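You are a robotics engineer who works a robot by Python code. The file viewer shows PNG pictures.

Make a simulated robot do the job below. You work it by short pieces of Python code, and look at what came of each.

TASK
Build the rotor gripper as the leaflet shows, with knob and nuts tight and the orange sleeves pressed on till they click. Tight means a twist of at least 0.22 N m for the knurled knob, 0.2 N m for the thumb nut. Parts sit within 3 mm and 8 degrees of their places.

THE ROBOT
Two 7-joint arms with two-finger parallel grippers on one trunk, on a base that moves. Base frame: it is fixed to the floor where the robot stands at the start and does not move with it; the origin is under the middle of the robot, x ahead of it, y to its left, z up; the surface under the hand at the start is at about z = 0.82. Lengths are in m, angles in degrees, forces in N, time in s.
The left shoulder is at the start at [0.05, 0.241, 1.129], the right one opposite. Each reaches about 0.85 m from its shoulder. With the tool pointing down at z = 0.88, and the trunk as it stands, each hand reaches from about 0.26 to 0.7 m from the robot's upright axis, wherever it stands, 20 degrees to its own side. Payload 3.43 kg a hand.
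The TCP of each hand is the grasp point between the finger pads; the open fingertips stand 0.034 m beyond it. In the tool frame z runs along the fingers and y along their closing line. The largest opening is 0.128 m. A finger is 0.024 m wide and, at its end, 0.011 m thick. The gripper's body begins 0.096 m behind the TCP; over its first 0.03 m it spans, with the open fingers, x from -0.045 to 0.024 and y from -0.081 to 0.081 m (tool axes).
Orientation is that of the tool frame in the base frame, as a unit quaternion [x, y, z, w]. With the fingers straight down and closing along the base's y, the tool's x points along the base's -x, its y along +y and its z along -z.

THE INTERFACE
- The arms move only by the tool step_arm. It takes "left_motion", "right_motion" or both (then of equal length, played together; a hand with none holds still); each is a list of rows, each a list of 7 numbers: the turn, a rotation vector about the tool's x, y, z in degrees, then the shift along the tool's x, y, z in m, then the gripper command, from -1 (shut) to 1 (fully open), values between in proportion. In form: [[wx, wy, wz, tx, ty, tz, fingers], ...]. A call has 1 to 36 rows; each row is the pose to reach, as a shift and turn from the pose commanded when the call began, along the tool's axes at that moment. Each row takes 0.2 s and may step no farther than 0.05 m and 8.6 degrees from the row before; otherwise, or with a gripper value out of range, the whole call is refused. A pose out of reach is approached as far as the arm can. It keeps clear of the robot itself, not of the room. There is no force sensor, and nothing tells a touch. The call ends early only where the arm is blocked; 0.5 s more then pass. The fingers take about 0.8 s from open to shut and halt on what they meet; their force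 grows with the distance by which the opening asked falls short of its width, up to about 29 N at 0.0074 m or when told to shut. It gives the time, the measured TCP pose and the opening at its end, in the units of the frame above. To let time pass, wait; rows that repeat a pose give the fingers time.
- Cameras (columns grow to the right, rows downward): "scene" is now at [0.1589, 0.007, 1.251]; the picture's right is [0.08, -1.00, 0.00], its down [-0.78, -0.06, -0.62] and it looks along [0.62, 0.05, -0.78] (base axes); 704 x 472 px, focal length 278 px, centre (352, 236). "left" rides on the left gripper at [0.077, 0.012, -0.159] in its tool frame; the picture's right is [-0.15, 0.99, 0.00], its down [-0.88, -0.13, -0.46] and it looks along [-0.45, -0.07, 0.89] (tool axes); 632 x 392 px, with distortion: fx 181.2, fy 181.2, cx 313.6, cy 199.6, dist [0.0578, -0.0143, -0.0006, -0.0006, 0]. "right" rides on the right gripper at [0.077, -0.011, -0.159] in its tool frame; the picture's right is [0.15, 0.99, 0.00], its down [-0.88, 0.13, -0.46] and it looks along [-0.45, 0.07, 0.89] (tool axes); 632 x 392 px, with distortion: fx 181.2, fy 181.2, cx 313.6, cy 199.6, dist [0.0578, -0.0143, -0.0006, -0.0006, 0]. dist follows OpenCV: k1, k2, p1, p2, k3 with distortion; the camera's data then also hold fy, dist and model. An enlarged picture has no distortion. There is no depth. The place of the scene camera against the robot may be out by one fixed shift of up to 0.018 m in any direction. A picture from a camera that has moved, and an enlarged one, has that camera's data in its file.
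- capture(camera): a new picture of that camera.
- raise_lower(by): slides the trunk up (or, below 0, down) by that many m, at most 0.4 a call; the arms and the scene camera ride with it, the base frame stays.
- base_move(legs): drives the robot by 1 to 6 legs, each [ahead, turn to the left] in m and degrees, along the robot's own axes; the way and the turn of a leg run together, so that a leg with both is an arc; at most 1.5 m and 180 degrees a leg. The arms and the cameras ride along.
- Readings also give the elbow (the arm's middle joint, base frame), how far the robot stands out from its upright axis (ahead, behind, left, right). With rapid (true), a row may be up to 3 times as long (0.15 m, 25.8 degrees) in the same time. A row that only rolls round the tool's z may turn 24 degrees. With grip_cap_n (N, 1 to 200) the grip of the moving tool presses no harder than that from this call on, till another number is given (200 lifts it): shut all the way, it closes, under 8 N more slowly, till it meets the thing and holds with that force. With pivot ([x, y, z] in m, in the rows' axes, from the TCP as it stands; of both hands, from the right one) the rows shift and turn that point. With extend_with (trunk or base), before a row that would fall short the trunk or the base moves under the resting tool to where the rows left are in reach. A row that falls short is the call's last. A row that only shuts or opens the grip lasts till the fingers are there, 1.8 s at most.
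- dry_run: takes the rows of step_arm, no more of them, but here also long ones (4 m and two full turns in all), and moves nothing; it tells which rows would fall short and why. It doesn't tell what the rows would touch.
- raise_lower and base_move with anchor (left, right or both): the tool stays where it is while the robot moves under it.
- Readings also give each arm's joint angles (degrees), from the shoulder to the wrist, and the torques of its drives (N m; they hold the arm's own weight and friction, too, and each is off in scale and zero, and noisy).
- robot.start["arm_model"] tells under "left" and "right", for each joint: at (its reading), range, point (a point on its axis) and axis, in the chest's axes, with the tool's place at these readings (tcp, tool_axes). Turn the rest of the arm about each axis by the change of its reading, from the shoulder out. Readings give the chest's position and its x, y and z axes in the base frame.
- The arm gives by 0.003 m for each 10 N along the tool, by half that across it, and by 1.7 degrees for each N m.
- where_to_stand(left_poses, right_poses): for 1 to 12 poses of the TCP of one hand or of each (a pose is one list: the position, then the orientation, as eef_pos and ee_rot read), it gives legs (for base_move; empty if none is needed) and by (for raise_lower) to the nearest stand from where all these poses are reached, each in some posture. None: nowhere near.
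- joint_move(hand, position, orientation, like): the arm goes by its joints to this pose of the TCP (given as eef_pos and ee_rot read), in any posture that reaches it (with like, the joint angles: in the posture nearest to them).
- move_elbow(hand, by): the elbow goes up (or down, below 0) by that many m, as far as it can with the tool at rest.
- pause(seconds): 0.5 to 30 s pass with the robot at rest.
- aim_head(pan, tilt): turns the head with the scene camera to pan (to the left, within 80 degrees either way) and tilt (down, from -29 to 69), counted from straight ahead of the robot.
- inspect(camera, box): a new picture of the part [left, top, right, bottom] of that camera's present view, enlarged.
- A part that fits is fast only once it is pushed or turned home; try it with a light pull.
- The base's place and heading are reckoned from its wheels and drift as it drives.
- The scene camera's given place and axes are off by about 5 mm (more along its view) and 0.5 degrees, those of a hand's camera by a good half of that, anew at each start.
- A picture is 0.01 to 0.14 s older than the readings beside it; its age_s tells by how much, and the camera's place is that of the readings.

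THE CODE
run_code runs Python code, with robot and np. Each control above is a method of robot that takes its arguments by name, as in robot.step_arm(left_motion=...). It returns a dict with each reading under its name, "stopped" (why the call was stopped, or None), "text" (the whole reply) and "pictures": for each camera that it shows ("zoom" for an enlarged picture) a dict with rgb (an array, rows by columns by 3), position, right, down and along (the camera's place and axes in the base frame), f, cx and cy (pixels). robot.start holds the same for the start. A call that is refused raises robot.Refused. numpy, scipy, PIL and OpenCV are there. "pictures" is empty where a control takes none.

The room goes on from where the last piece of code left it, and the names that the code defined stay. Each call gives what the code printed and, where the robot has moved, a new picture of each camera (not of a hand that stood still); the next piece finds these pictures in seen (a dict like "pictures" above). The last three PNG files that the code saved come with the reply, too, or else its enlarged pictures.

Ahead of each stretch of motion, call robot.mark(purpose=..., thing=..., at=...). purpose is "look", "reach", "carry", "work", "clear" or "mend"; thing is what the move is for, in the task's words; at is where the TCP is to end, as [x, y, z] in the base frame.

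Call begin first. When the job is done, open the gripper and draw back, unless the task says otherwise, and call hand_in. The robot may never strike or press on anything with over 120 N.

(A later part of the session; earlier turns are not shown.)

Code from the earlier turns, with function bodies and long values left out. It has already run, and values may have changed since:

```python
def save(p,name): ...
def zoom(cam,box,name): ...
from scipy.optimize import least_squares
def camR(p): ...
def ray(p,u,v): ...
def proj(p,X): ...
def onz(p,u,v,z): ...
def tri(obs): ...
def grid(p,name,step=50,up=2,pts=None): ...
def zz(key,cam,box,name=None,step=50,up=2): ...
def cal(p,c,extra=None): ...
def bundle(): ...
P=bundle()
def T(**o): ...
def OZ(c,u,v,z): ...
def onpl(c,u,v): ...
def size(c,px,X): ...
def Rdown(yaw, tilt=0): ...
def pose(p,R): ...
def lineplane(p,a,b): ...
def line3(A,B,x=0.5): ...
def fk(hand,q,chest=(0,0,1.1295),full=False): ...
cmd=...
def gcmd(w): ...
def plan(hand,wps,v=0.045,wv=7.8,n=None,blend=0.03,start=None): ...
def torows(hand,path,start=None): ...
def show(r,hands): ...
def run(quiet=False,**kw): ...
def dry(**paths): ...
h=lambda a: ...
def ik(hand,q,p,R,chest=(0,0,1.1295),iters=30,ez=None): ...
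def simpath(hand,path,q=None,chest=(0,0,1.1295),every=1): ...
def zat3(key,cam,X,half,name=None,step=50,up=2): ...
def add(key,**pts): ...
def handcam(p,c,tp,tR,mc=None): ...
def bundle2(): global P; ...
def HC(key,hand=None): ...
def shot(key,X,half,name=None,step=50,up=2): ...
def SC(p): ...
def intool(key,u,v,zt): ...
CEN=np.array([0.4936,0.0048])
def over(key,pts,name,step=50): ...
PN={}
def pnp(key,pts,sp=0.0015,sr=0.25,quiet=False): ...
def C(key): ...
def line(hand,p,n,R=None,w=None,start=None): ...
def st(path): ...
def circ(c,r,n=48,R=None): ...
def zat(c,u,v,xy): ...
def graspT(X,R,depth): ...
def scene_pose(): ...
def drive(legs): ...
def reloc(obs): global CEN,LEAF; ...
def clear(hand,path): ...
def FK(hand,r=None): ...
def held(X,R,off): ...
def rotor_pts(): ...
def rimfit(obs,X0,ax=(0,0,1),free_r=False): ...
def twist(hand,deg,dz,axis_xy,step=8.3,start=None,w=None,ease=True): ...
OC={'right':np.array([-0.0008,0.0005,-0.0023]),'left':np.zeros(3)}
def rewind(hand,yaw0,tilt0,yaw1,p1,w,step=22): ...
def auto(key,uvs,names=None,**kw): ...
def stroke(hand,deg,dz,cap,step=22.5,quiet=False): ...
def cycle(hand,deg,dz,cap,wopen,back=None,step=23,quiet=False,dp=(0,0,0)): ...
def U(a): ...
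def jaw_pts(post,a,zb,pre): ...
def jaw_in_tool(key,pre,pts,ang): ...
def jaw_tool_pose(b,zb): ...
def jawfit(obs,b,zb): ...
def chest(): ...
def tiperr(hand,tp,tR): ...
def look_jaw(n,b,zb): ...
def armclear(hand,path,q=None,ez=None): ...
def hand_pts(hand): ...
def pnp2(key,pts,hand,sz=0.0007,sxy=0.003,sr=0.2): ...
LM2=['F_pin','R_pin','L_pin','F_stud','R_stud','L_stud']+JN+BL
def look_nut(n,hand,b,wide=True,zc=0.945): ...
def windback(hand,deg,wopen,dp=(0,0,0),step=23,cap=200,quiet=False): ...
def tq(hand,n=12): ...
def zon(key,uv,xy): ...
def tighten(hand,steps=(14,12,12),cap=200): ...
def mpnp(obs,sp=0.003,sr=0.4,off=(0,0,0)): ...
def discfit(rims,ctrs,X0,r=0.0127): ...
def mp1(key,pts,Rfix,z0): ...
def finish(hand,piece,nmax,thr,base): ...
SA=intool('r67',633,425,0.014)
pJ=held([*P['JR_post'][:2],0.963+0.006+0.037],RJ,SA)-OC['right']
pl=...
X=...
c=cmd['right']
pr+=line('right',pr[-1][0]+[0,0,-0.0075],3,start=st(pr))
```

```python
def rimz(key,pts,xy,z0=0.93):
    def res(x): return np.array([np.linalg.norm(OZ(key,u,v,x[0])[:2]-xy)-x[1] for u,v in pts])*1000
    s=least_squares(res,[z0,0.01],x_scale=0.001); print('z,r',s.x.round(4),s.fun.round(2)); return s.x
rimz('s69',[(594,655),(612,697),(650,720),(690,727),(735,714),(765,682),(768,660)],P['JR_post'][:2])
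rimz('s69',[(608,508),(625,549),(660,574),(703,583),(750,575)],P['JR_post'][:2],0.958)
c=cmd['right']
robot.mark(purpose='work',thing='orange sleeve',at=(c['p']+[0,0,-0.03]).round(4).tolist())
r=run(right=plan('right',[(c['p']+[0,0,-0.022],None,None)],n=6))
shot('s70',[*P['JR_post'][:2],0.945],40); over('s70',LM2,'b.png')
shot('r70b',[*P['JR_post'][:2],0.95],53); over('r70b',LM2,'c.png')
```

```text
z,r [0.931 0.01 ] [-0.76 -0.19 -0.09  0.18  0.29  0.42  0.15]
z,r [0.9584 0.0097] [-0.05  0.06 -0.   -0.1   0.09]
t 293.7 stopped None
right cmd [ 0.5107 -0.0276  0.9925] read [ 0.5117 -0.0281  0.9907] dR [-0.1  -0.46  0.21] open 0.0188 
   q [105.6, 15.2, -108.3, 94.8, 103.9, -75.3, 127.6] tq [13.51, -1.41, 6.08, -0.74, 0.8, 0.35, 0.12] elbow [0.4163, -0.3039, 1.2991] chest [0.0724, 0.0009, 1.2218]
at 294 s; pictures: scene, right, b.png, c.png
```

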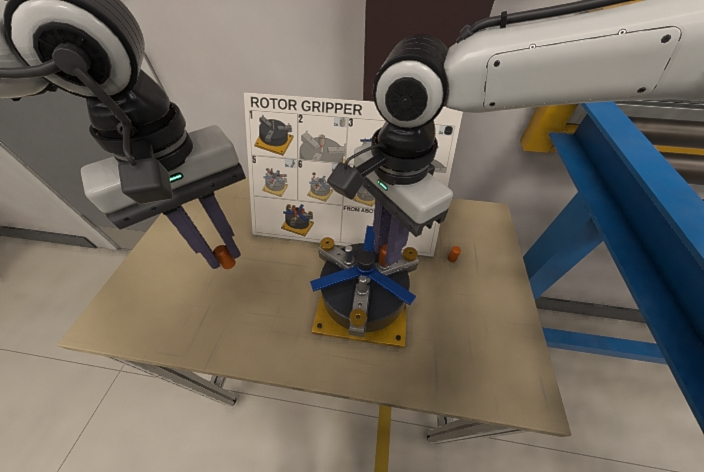

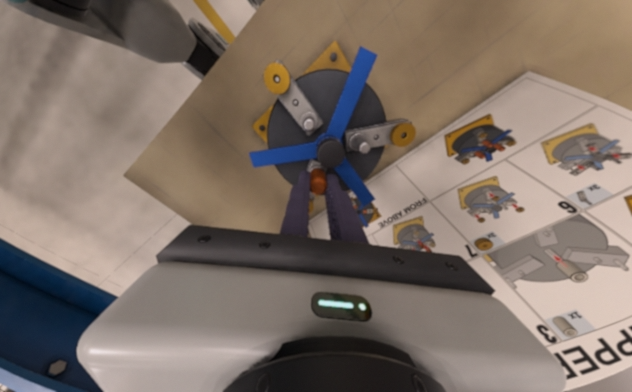

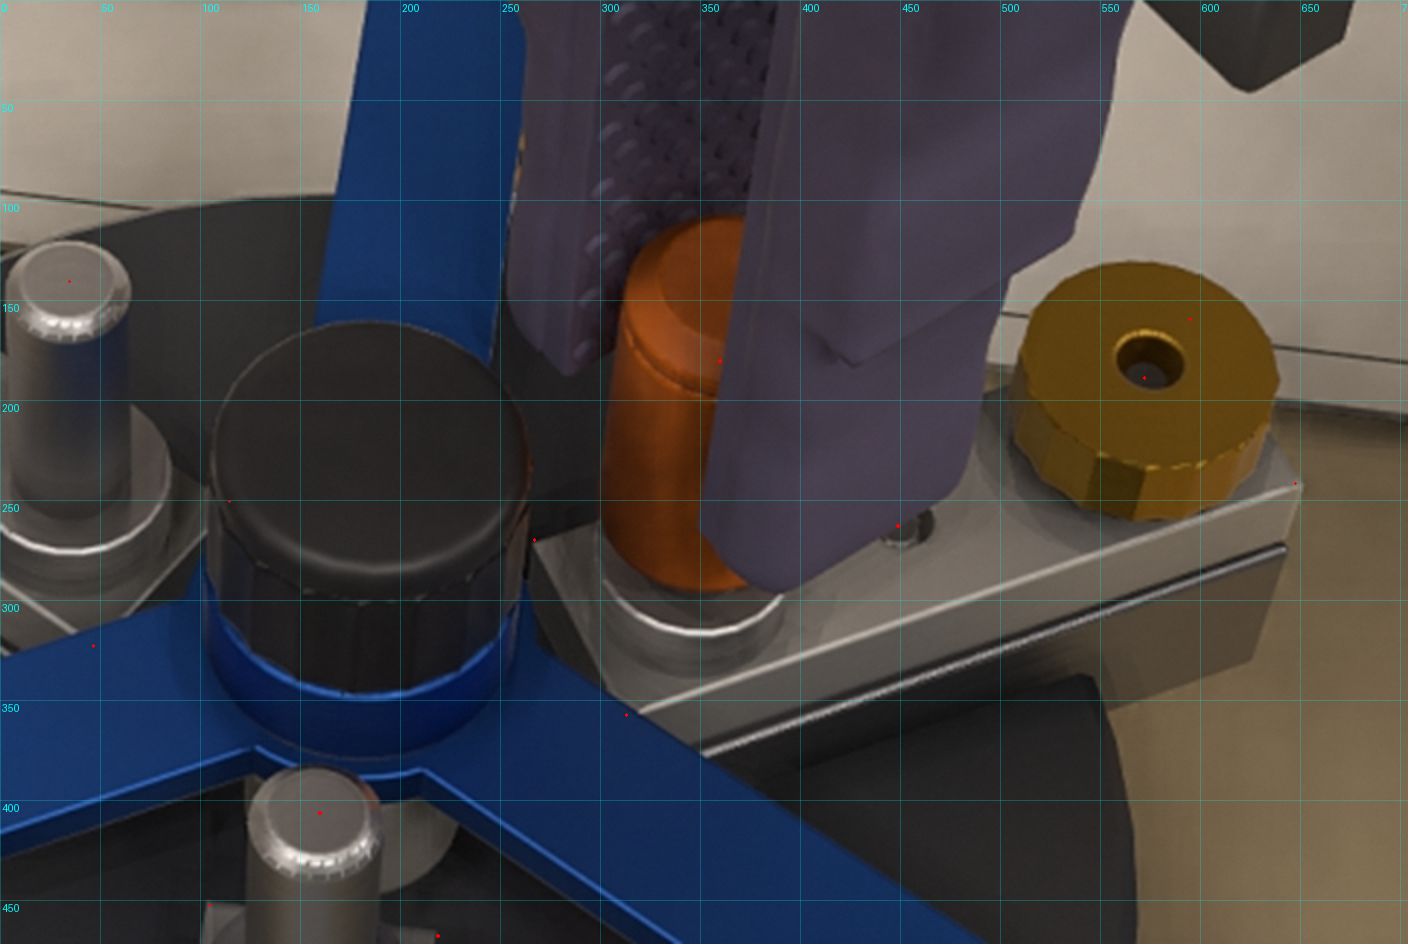

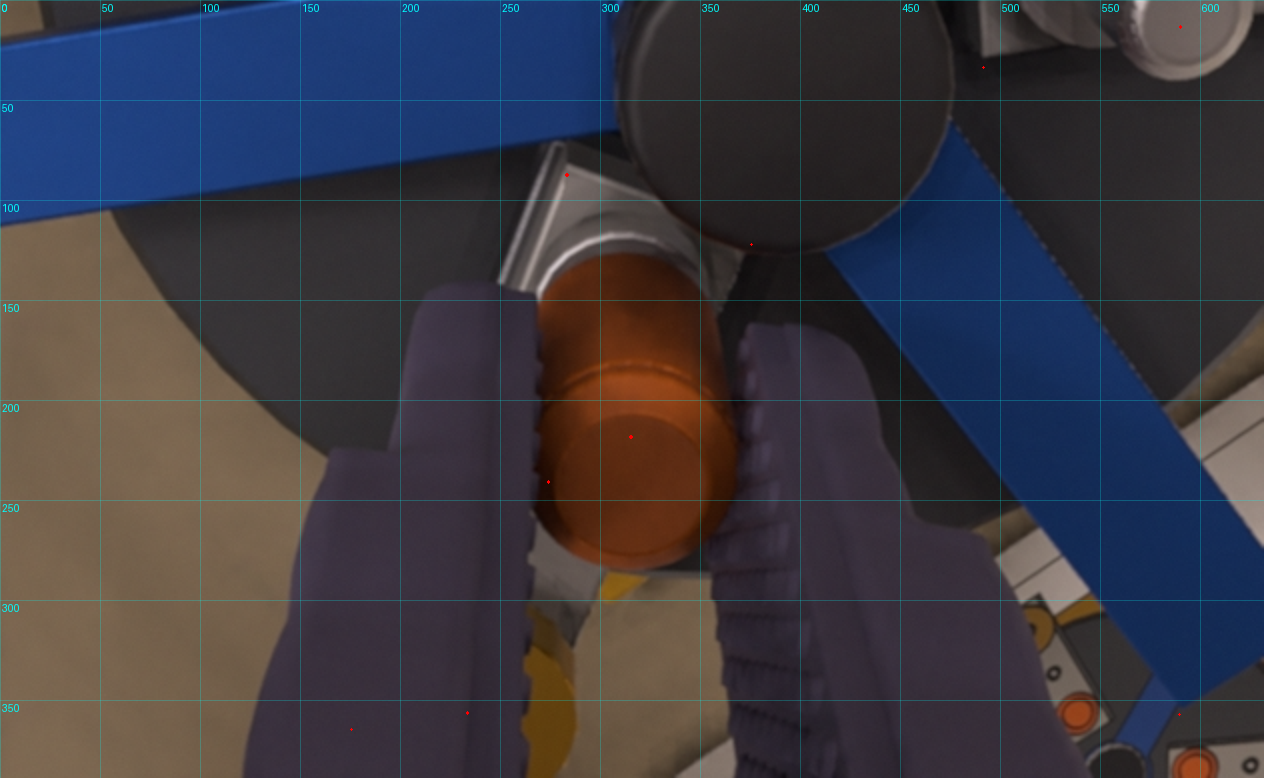

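```python
rimz('s70',[(601,510),(620,553),(660,581),(705,591),(748,585)],P['JR_post'][:2],0.938)
rimz('s70',[(604,587),(630,613),(665,628),(700,633),(745,625),(782,597)],P['JR_post'][:2])
c=cmd['right']
r=run(right=line('right',c['p']+[0.0006,0,-0.009],5))
shot('s71',[*P['JR_post'][:2],0.945],40); over('s71',LM2,'b.png')
shot('r71b',[*P['JR_post'][:2],0.95],53); over('r71b',LM2,'c.png')
```

```text
z,r [0.9377 0.0094] [-0.04 -0.13 -0.19 -0.    0.36]
z,r [0.9321 0.0106] [-0.19  0.01 -0.03  0.02  0.13  0.06]
t 294.9 stopped None
right cmd [ 0.5113 -0.0276  0.9835] read [ 0.5114 -0.0282  0.9822] dR [ 0.   -0.26  0.36] open 0.0188 
   q [104.7, 15.1, -108.7, 94.5, 103.3, -74.8, 127.5] tq [12.84, -1.86, 5.25, -0.87, 0.45, 0.67, 0.1] elbow [0.4185, -0.3033, 1.2944] chest [0.072, 0.0008, 1.2219]
at 295 s; pictures: scene, right, b.png, c.png
```

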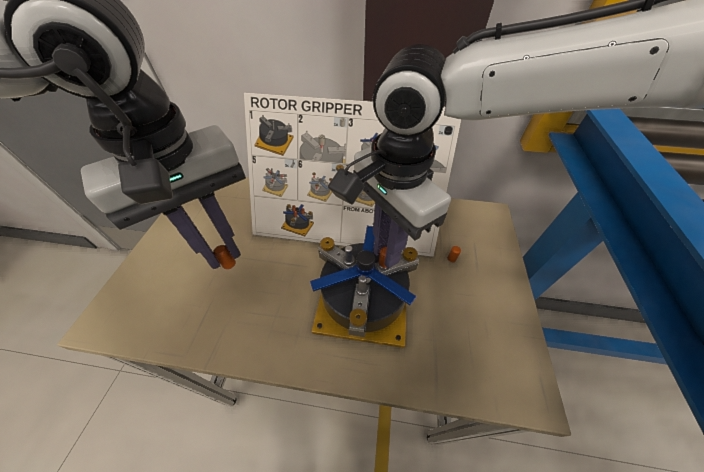

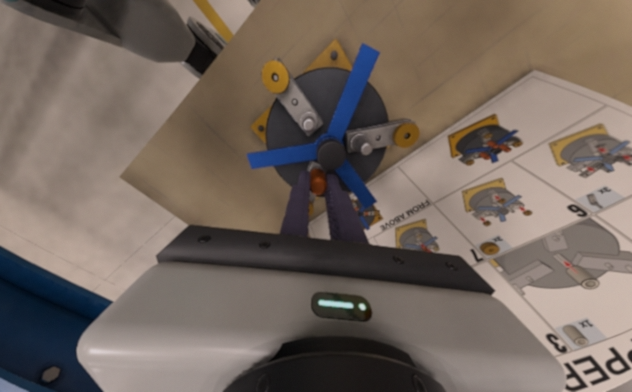

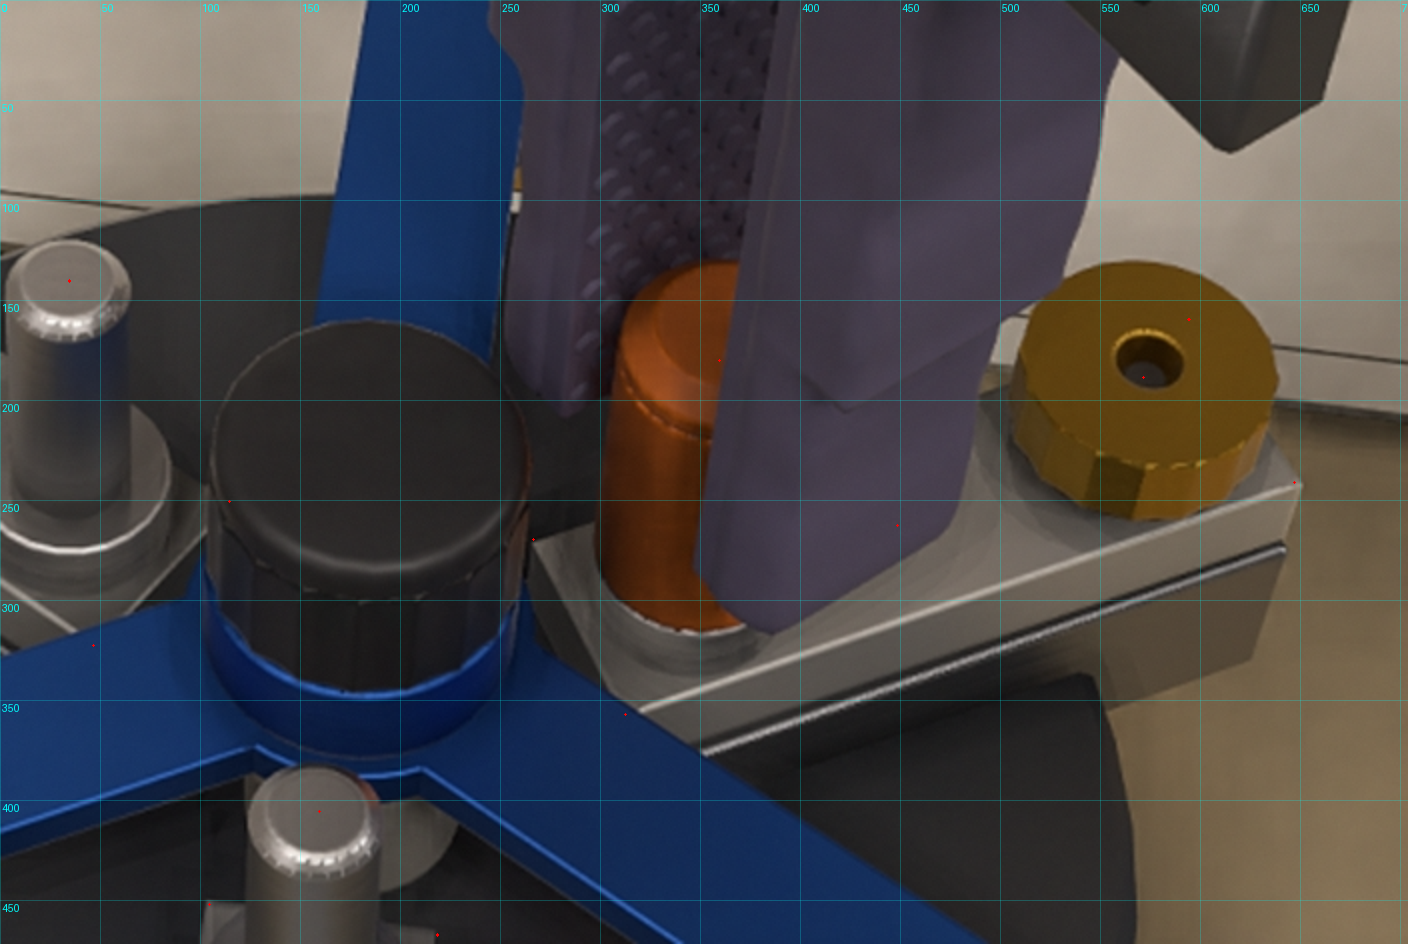

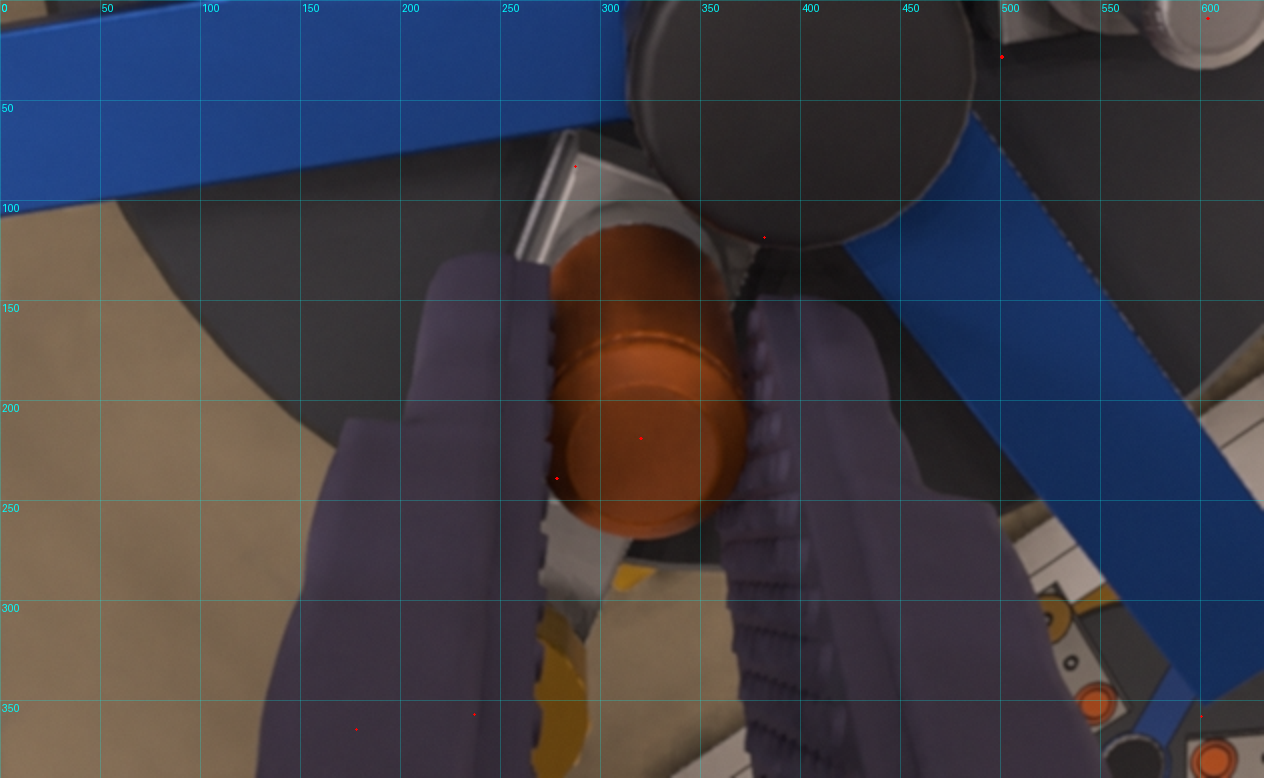

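```python
c=cmd['right']
r=run(right=line('right',c['p']+[0,0,-0.0065],4))
shot('s72',[*P['JR_post'][:2],0.945],40); over('s72',LM2,'b.png')
shot('r72b',[*P['JR_post'][:2],0.95],53); over('r72b',LM2,'c.png')
```

```text
t 295.9 stopped None
right cmd [ 0.5113 -0.0276  0.977 ] read [ 0.5113 -0.0283  0.9822] dR [-0.15 -0.31  0.31] open 0.0188 
   q [104.6, 15.2, -108.7, 94.5, 103.0, -74.7, 127.5] tq [7.4, -1.93, 1.22, -0.53, -0.02, 0.86, 0.04] elbow [0.4185, -0.3033, 1.2944] chest [0.0713, 0.0017, 1.2219]
at 296 s; pictures: scene, b.png, c.png
```

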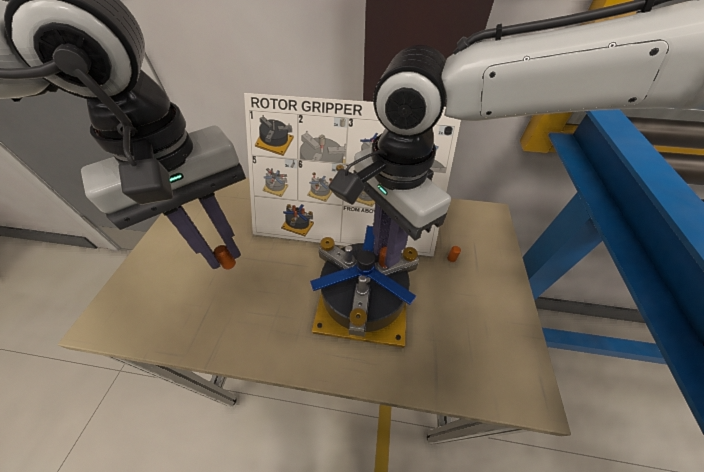

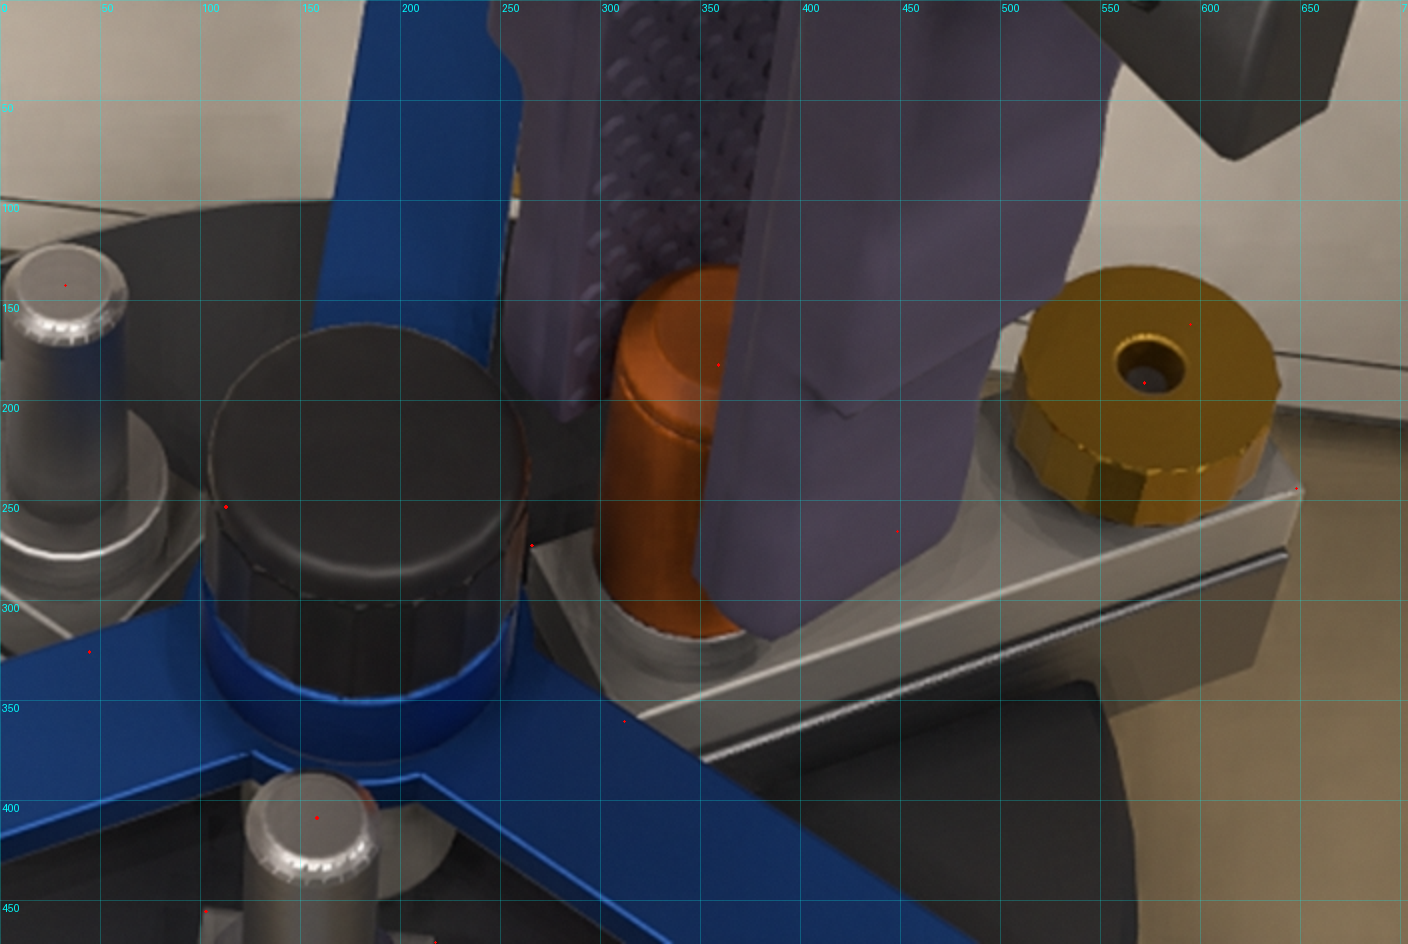

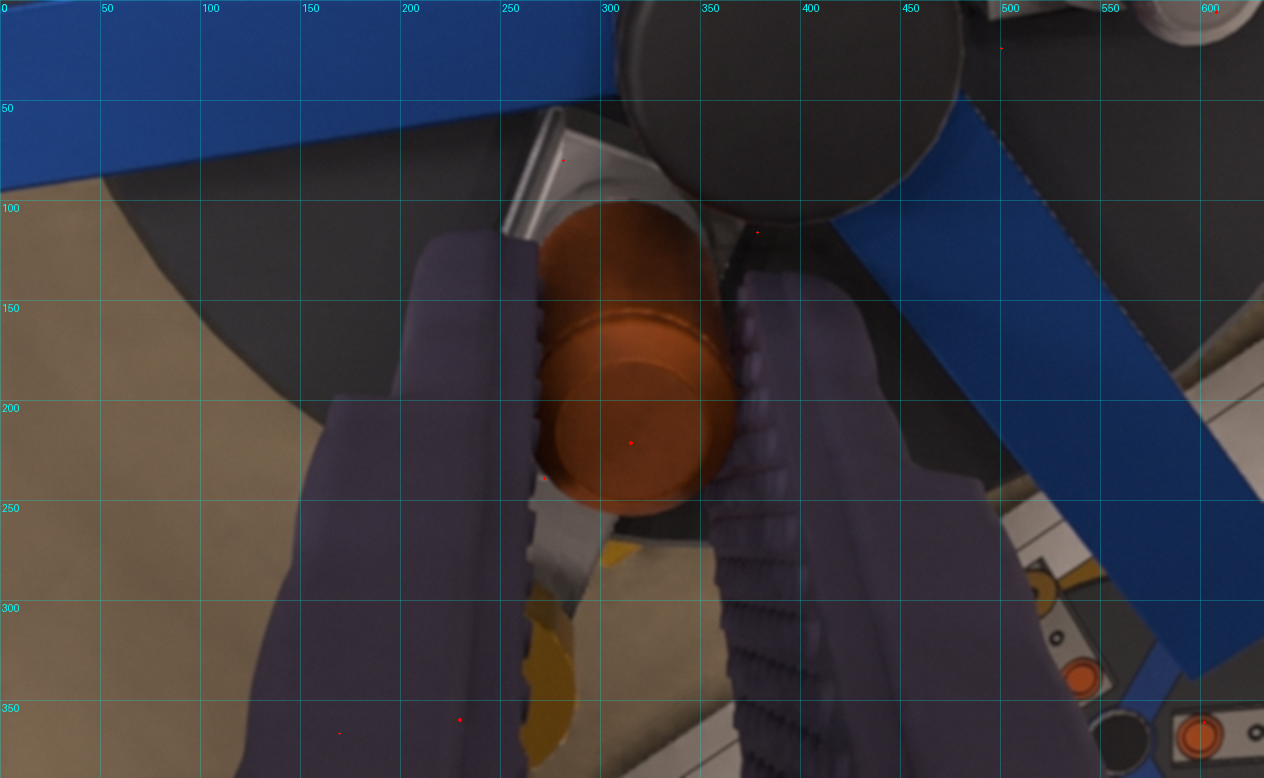

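```python
c=cmd['right']
r=run(right=line('right',[c['p'][0],c['p'][1],0.9887],5))
shot('s73',[*P['JR_post'][:2],0.945],40); over('s73',LM2,'b.png')
shot('r73b',[*P['JR_post'][:2],0.95],53); over('r73b',LM2,'c.png')
```

```text
t 297.2 stopped None
right cmd [ 0.5113 -0.0276  0.9887] read [ 0.5113 -0.0283  0.9822] dR [-0.05 -0.36  0.31] open 0.0188 
   q [105.9, 15.1, -109.5, 94.9, 104.2, -74.1, 127.5] tq [16.63, -0.47, 7.44, -0.96, 0.78, -0.11, 0.11] elbow [0.4196, -0.3035, 1.2941] chest [0.073, 0.002, 1.2195]
at 297 s; pictures: scene, b.png, c.png
```

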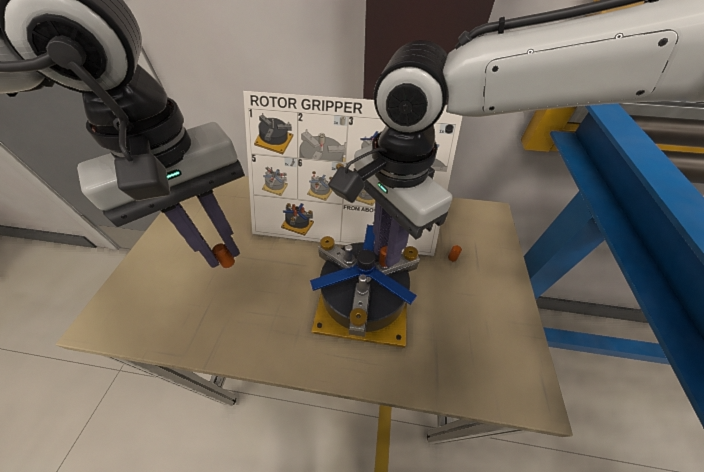

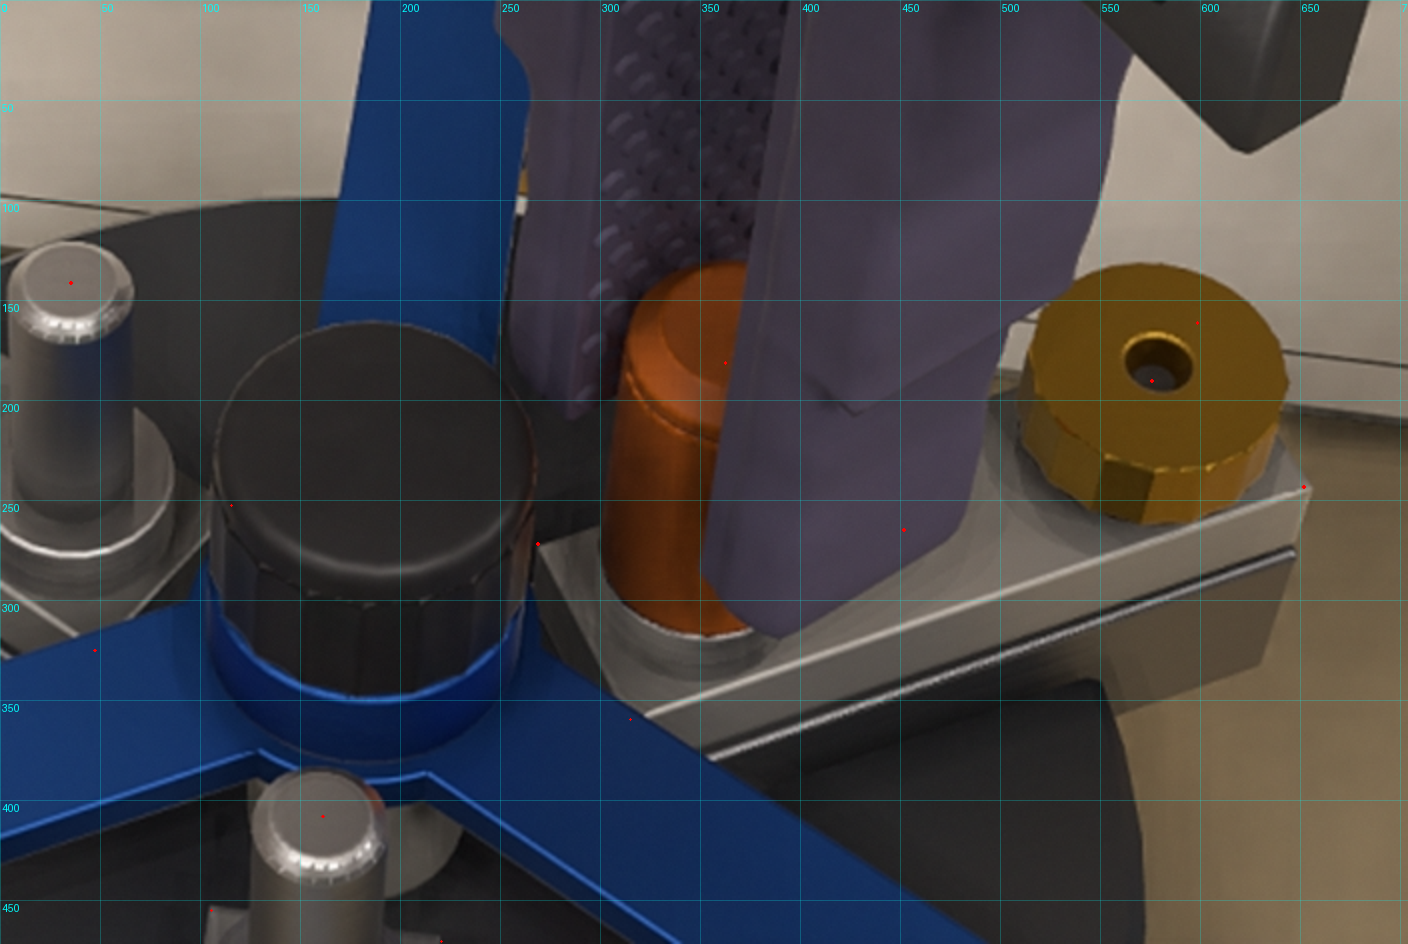

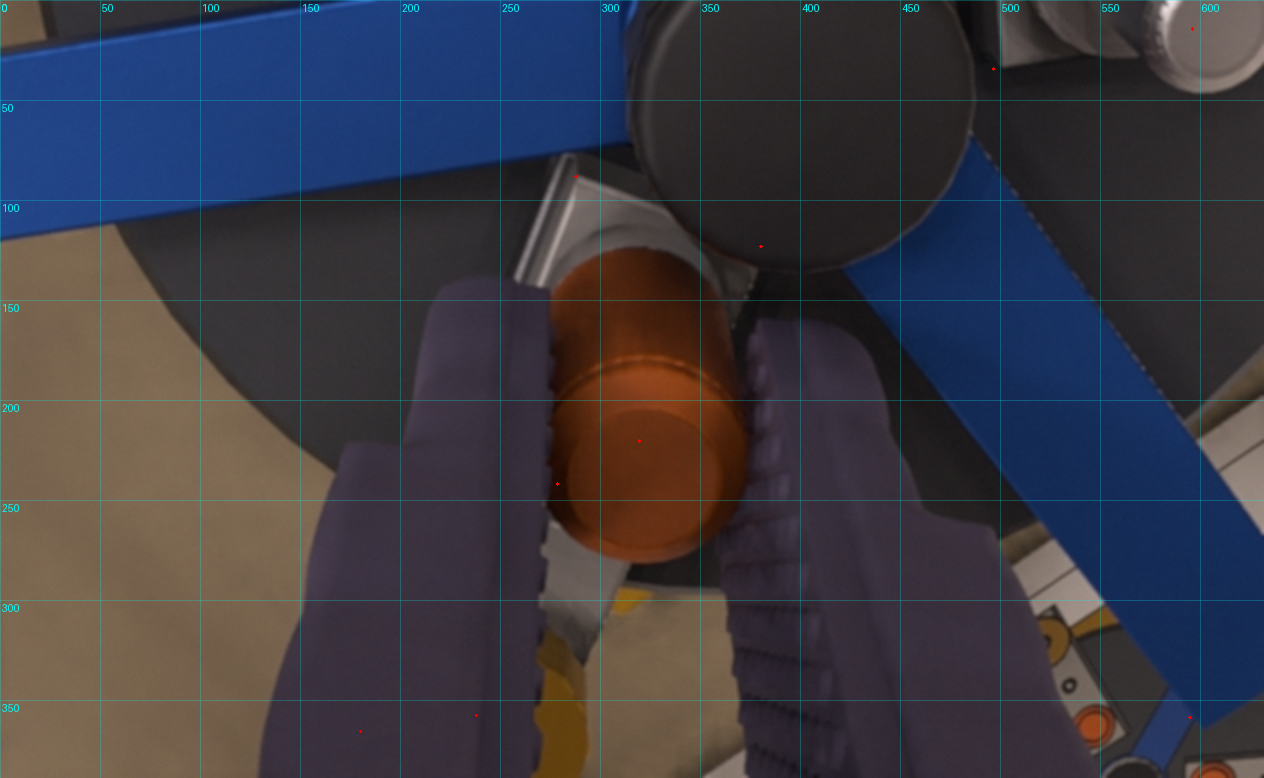

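```python
c=cmd['right']
r=run(right=line('right',[c['p'][0]+0.0003,c['p'][1],0.9906],2))
shot('s74',[*P['JR_post'][:2],0.945],40); over('s74',LM2,'b.png')
```

```text
t 298.0 stopped None
right cmd [ 0.5116 -0.0276  0.9906] read [ 0.5121 -0.0277  0.9877] dR [-0.05 -0.36  0.21] open 0.0188 
   q [106.2, 15.0, -109.1, 94.5, 104.7, -74.7, 127.1] tq [15.77, -0.81, 6.43, -1.99, 0.33, 0.27, 0.08] elbow [0.4162, -0.3016, 1.3004] chest [0.072, -0.0007, 1.2203]
at 298 s; pictures: scene, right, b.png
```

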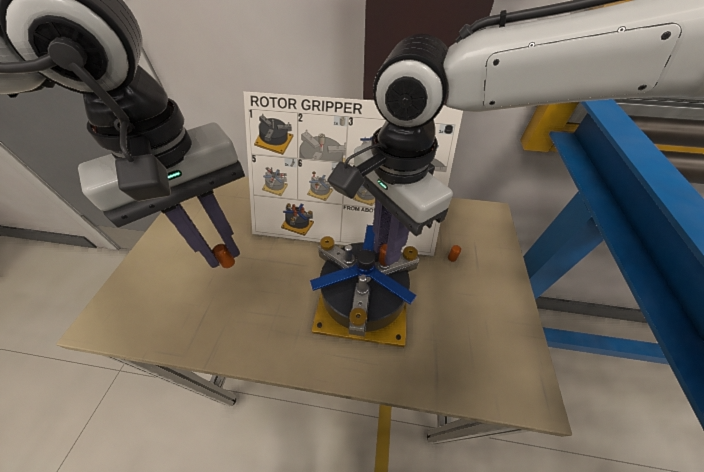

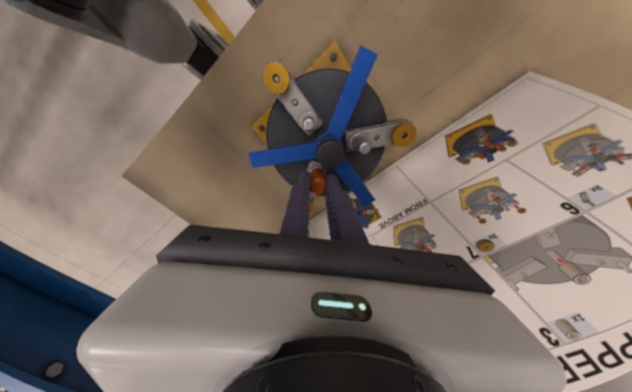

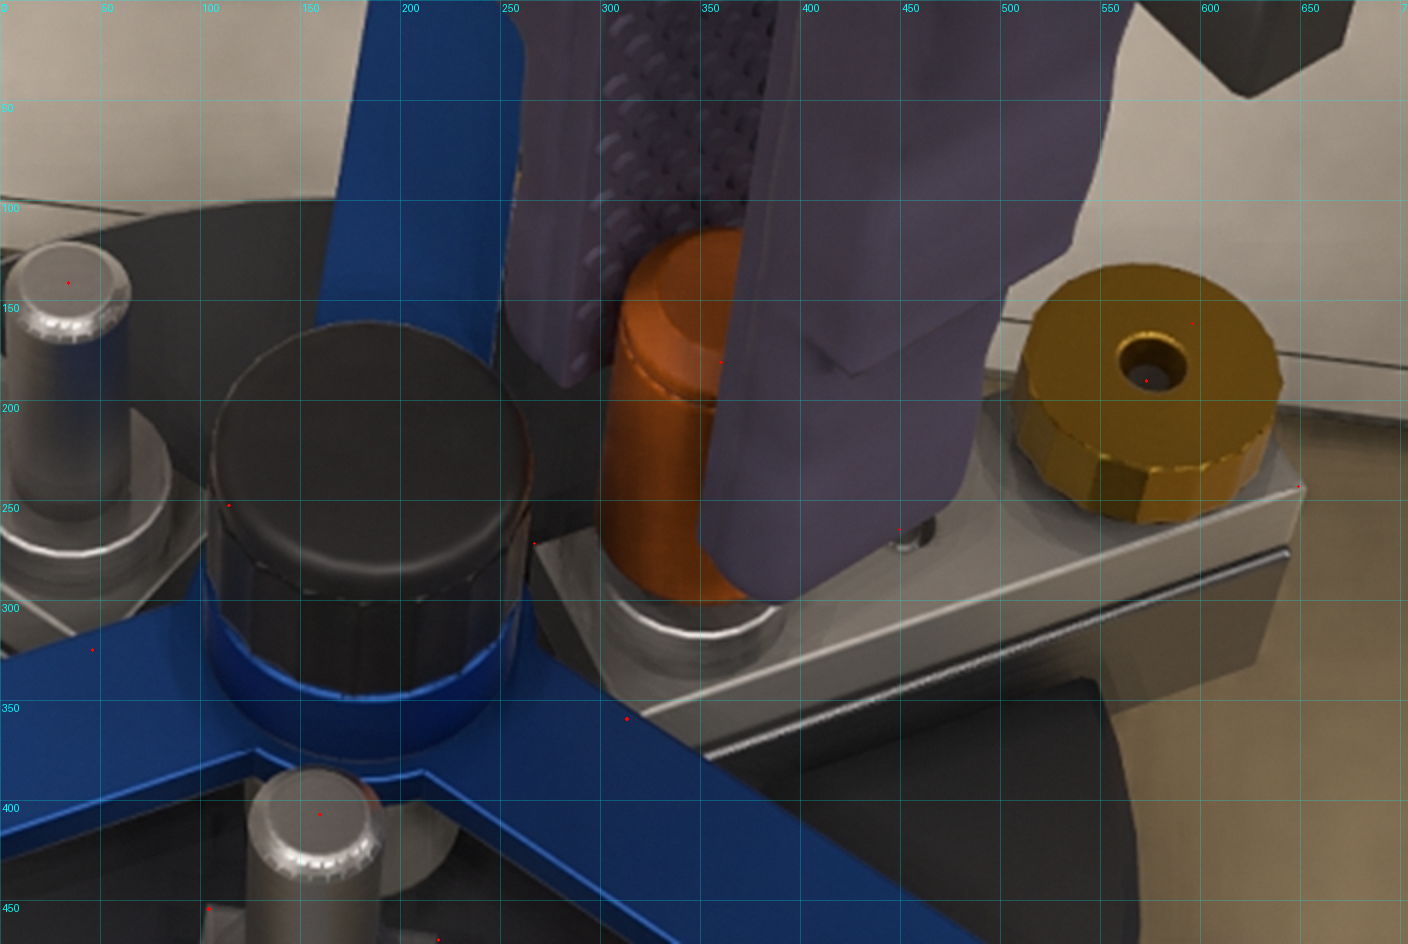

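```python
robot.mark(purpose='mend',thing='orange sleeve',at=[0.5117,-0.0274,1.021])
r=run(right=plan('right',[([0.5117,-0.0274,1.021],None,None)],n=5))
shot('s75',[*P['JR_post'][:2],0.972],45); over('s75',LM2,'b.png')
shot('l75',[*P['JR_post'][:2],0.97],53); over('l75',LM2,'a.png')
shot('r75b',[*P['JR_post'][:2],0.975],53); over('r75b',LM2,'c.png')
```

```text
t 299.2 stopped None
right cmd [ 0.5117 -0.0274  1.021 ] read [ 0.5112 -0.0266  1.0188] dR [-0.1  -0.21  0.21] open 0.0188 
   q [108.5, 15.4, -106.5, 94.1, 107.2, -77.9, 126.4] tq [15.34, -0.28, 5.85, -2.26, 0.09, -0.09, 0.05] elbow [0.4134, -0.3047, 1.3084] chest [0.0723, -0.0005, 1.2202]
at 299 s; pictures: scene, right, b.png, a.png, c.png
```

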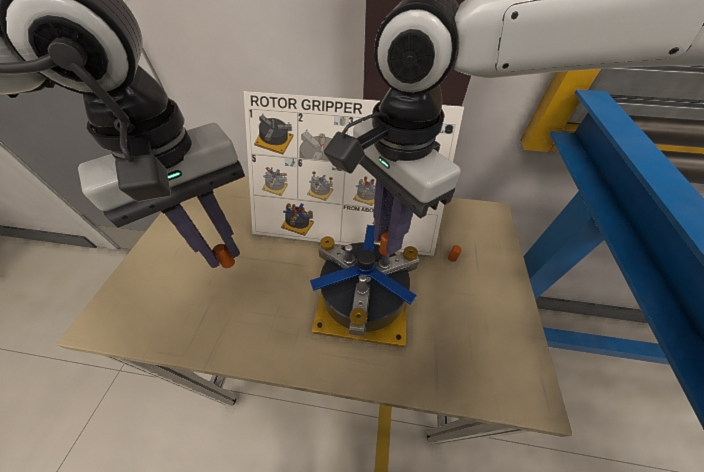

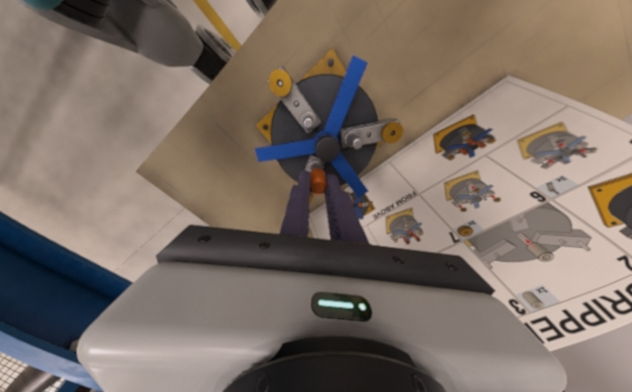

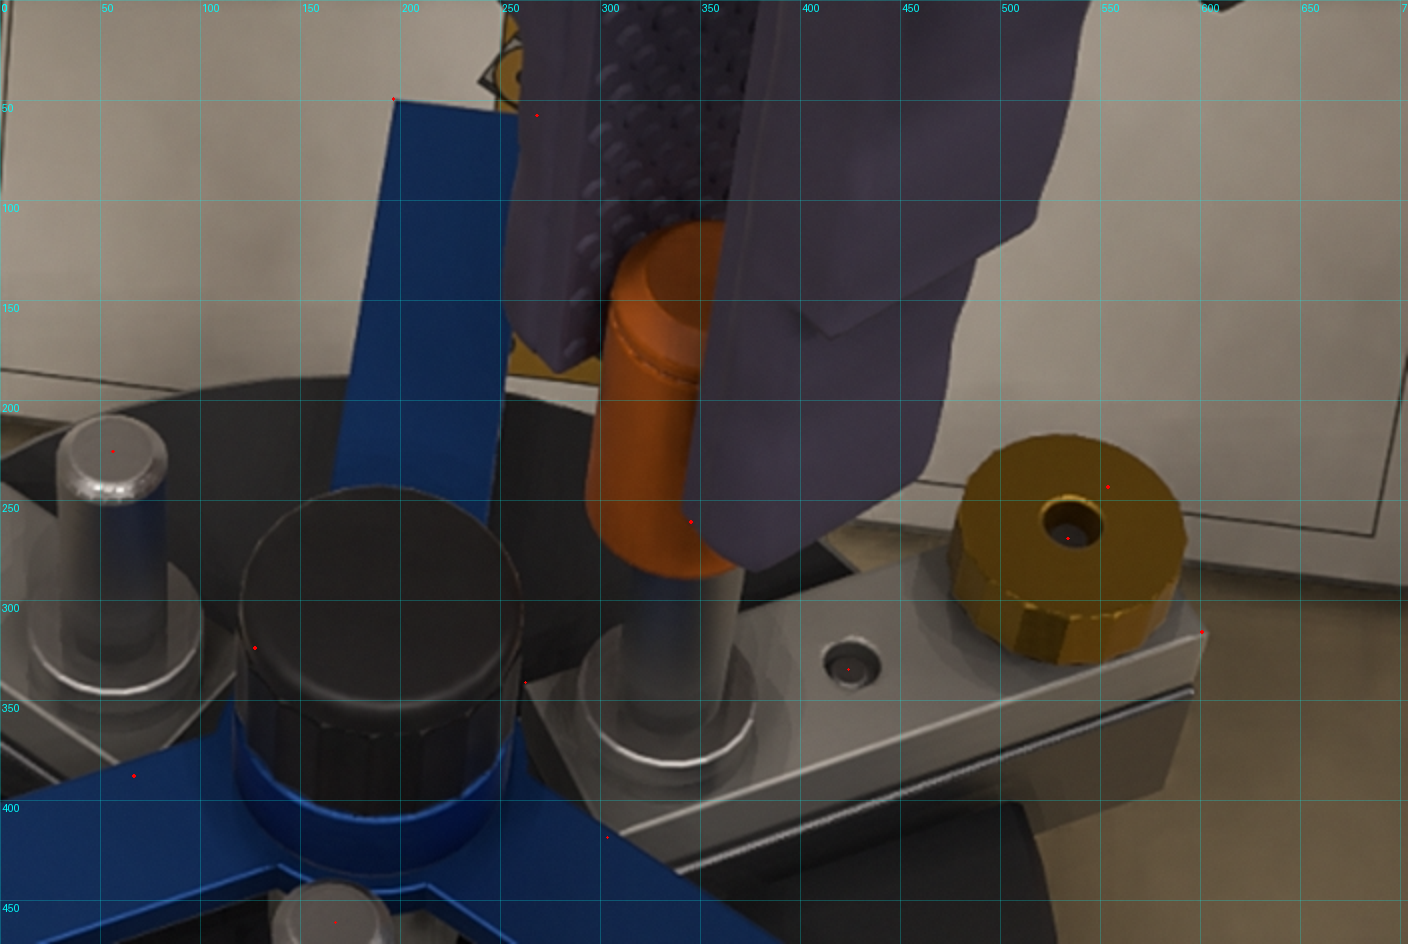

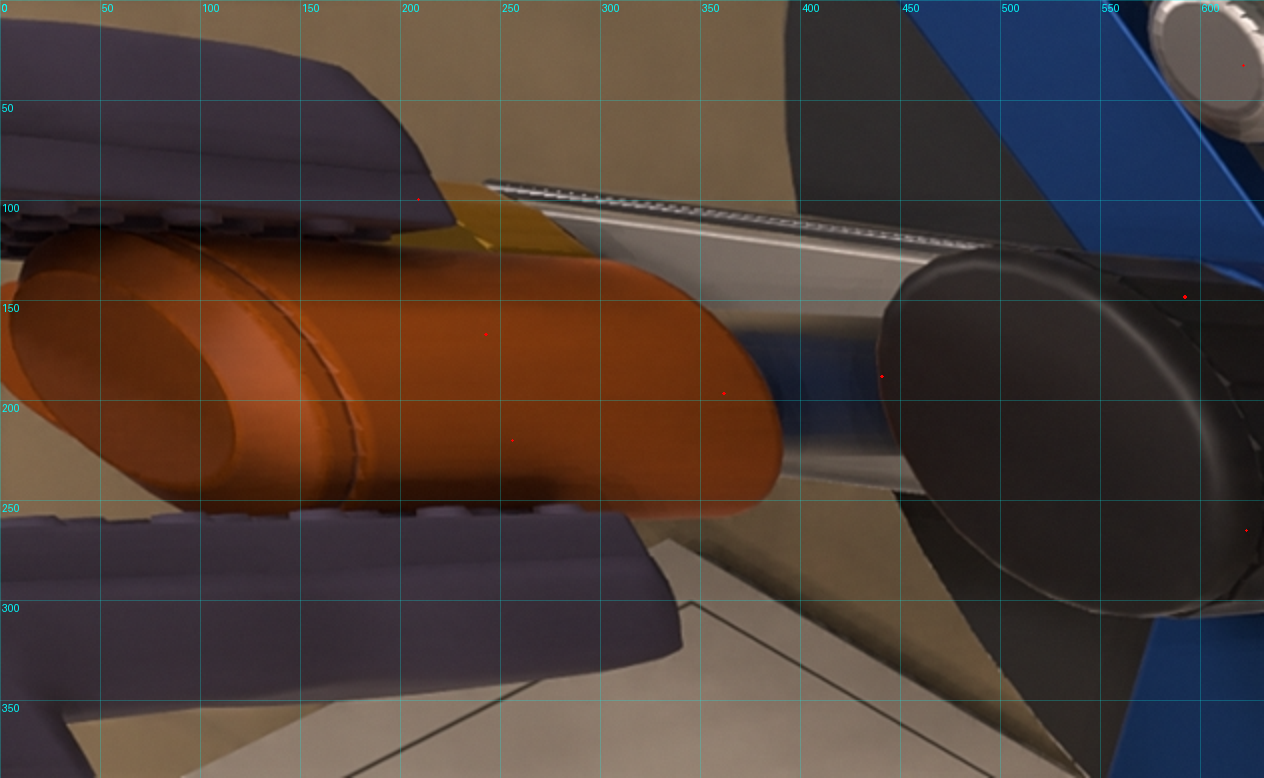

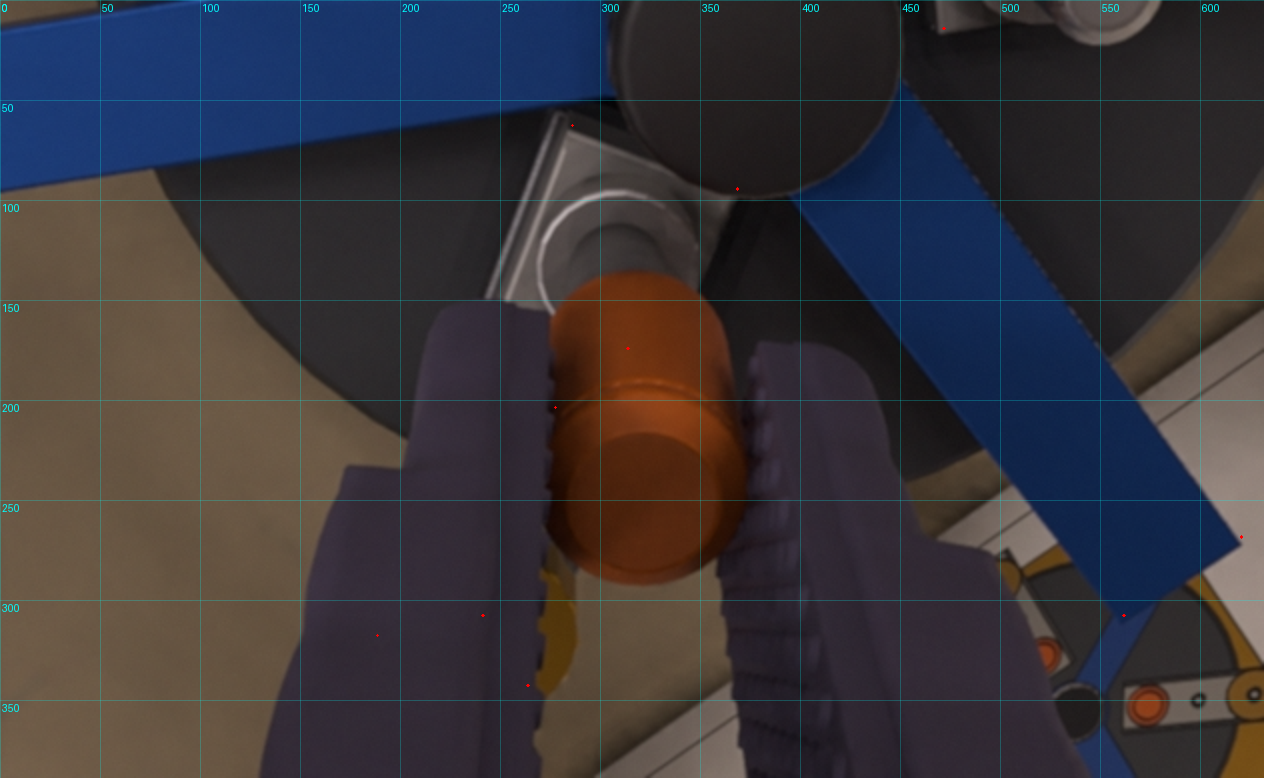

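```python
mpnp({'r75b':{'bl_cp':(1241,545),'bl_cm':(1124,622),'JR_im':(567,132),'JL_post':(1114,0)}},off=OC['right'],sp=0.0015,sr=0.15)
X=discfit({'s75':[(586,502),(602,545),(640,570),(690,579),(735,571)],'r75b':[(638,271),(580,290),(695,292),(720,329)]},{},[*P['JR_post'][:2],0.965],r=0.0096)
e=X[:2]-P['JR_post'][:2]; print('err mm',e*1000)
c=cmd['right']; xy=c['p'][:2]-np.clip(e*0.55,-0.001,0.001); print(xy)
robot.mark(purpose='work',thing='orange sleeve',at=[*xy.round(4).tolist(),0.975])
pr=line('right',[*xy,1.0195],1); pr+=line('right',[*xy,1.013],2,start=st(pr)); pr+=plan('right',[([*xy,0.9865],None,None)],n=6,start=st(pr))
r=run(right=pr)
shot('s76',[*P['JR_post'][:2],0.94],30); over('s76',LM2,'b.png')
```

```text
tool off cmd mm [-0.35  0.53 -1.71] deg [-0.01 -0.14  0.05] res [0.4, 0.4, -0.1, 0.8, 1.2, 0.3, -2.0, -3.7]
[ 0.5105 -0.0254  0.9664] [ 0.15  0.23 -0.12 -0.2   0.26 -0.04 -0.05 -0.04 -0.09]
err mm [-0.3395  1.566 ]
[ 0.5119 -0.0283]
t 301.3 stopped None
right cmd [ 0.5119 -0.0283  0.9865] read [ 0.5122 -0.0282  0.9829] dR [-0.1  -0.21  0.21] open 0.0188 
   q [105.2, 15.4, -108.6, 94.7, 103.7, -74.9, 127.3] tq [15.11, 0.59, 5.67, -1.53, 0.01, -0.01, 0.08] elbow [0.4153, -0.3034, 1.2942] chest [0.0723, -0.0004, 1.2202]
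at 301 s; pictures: scene, right, b.png
```

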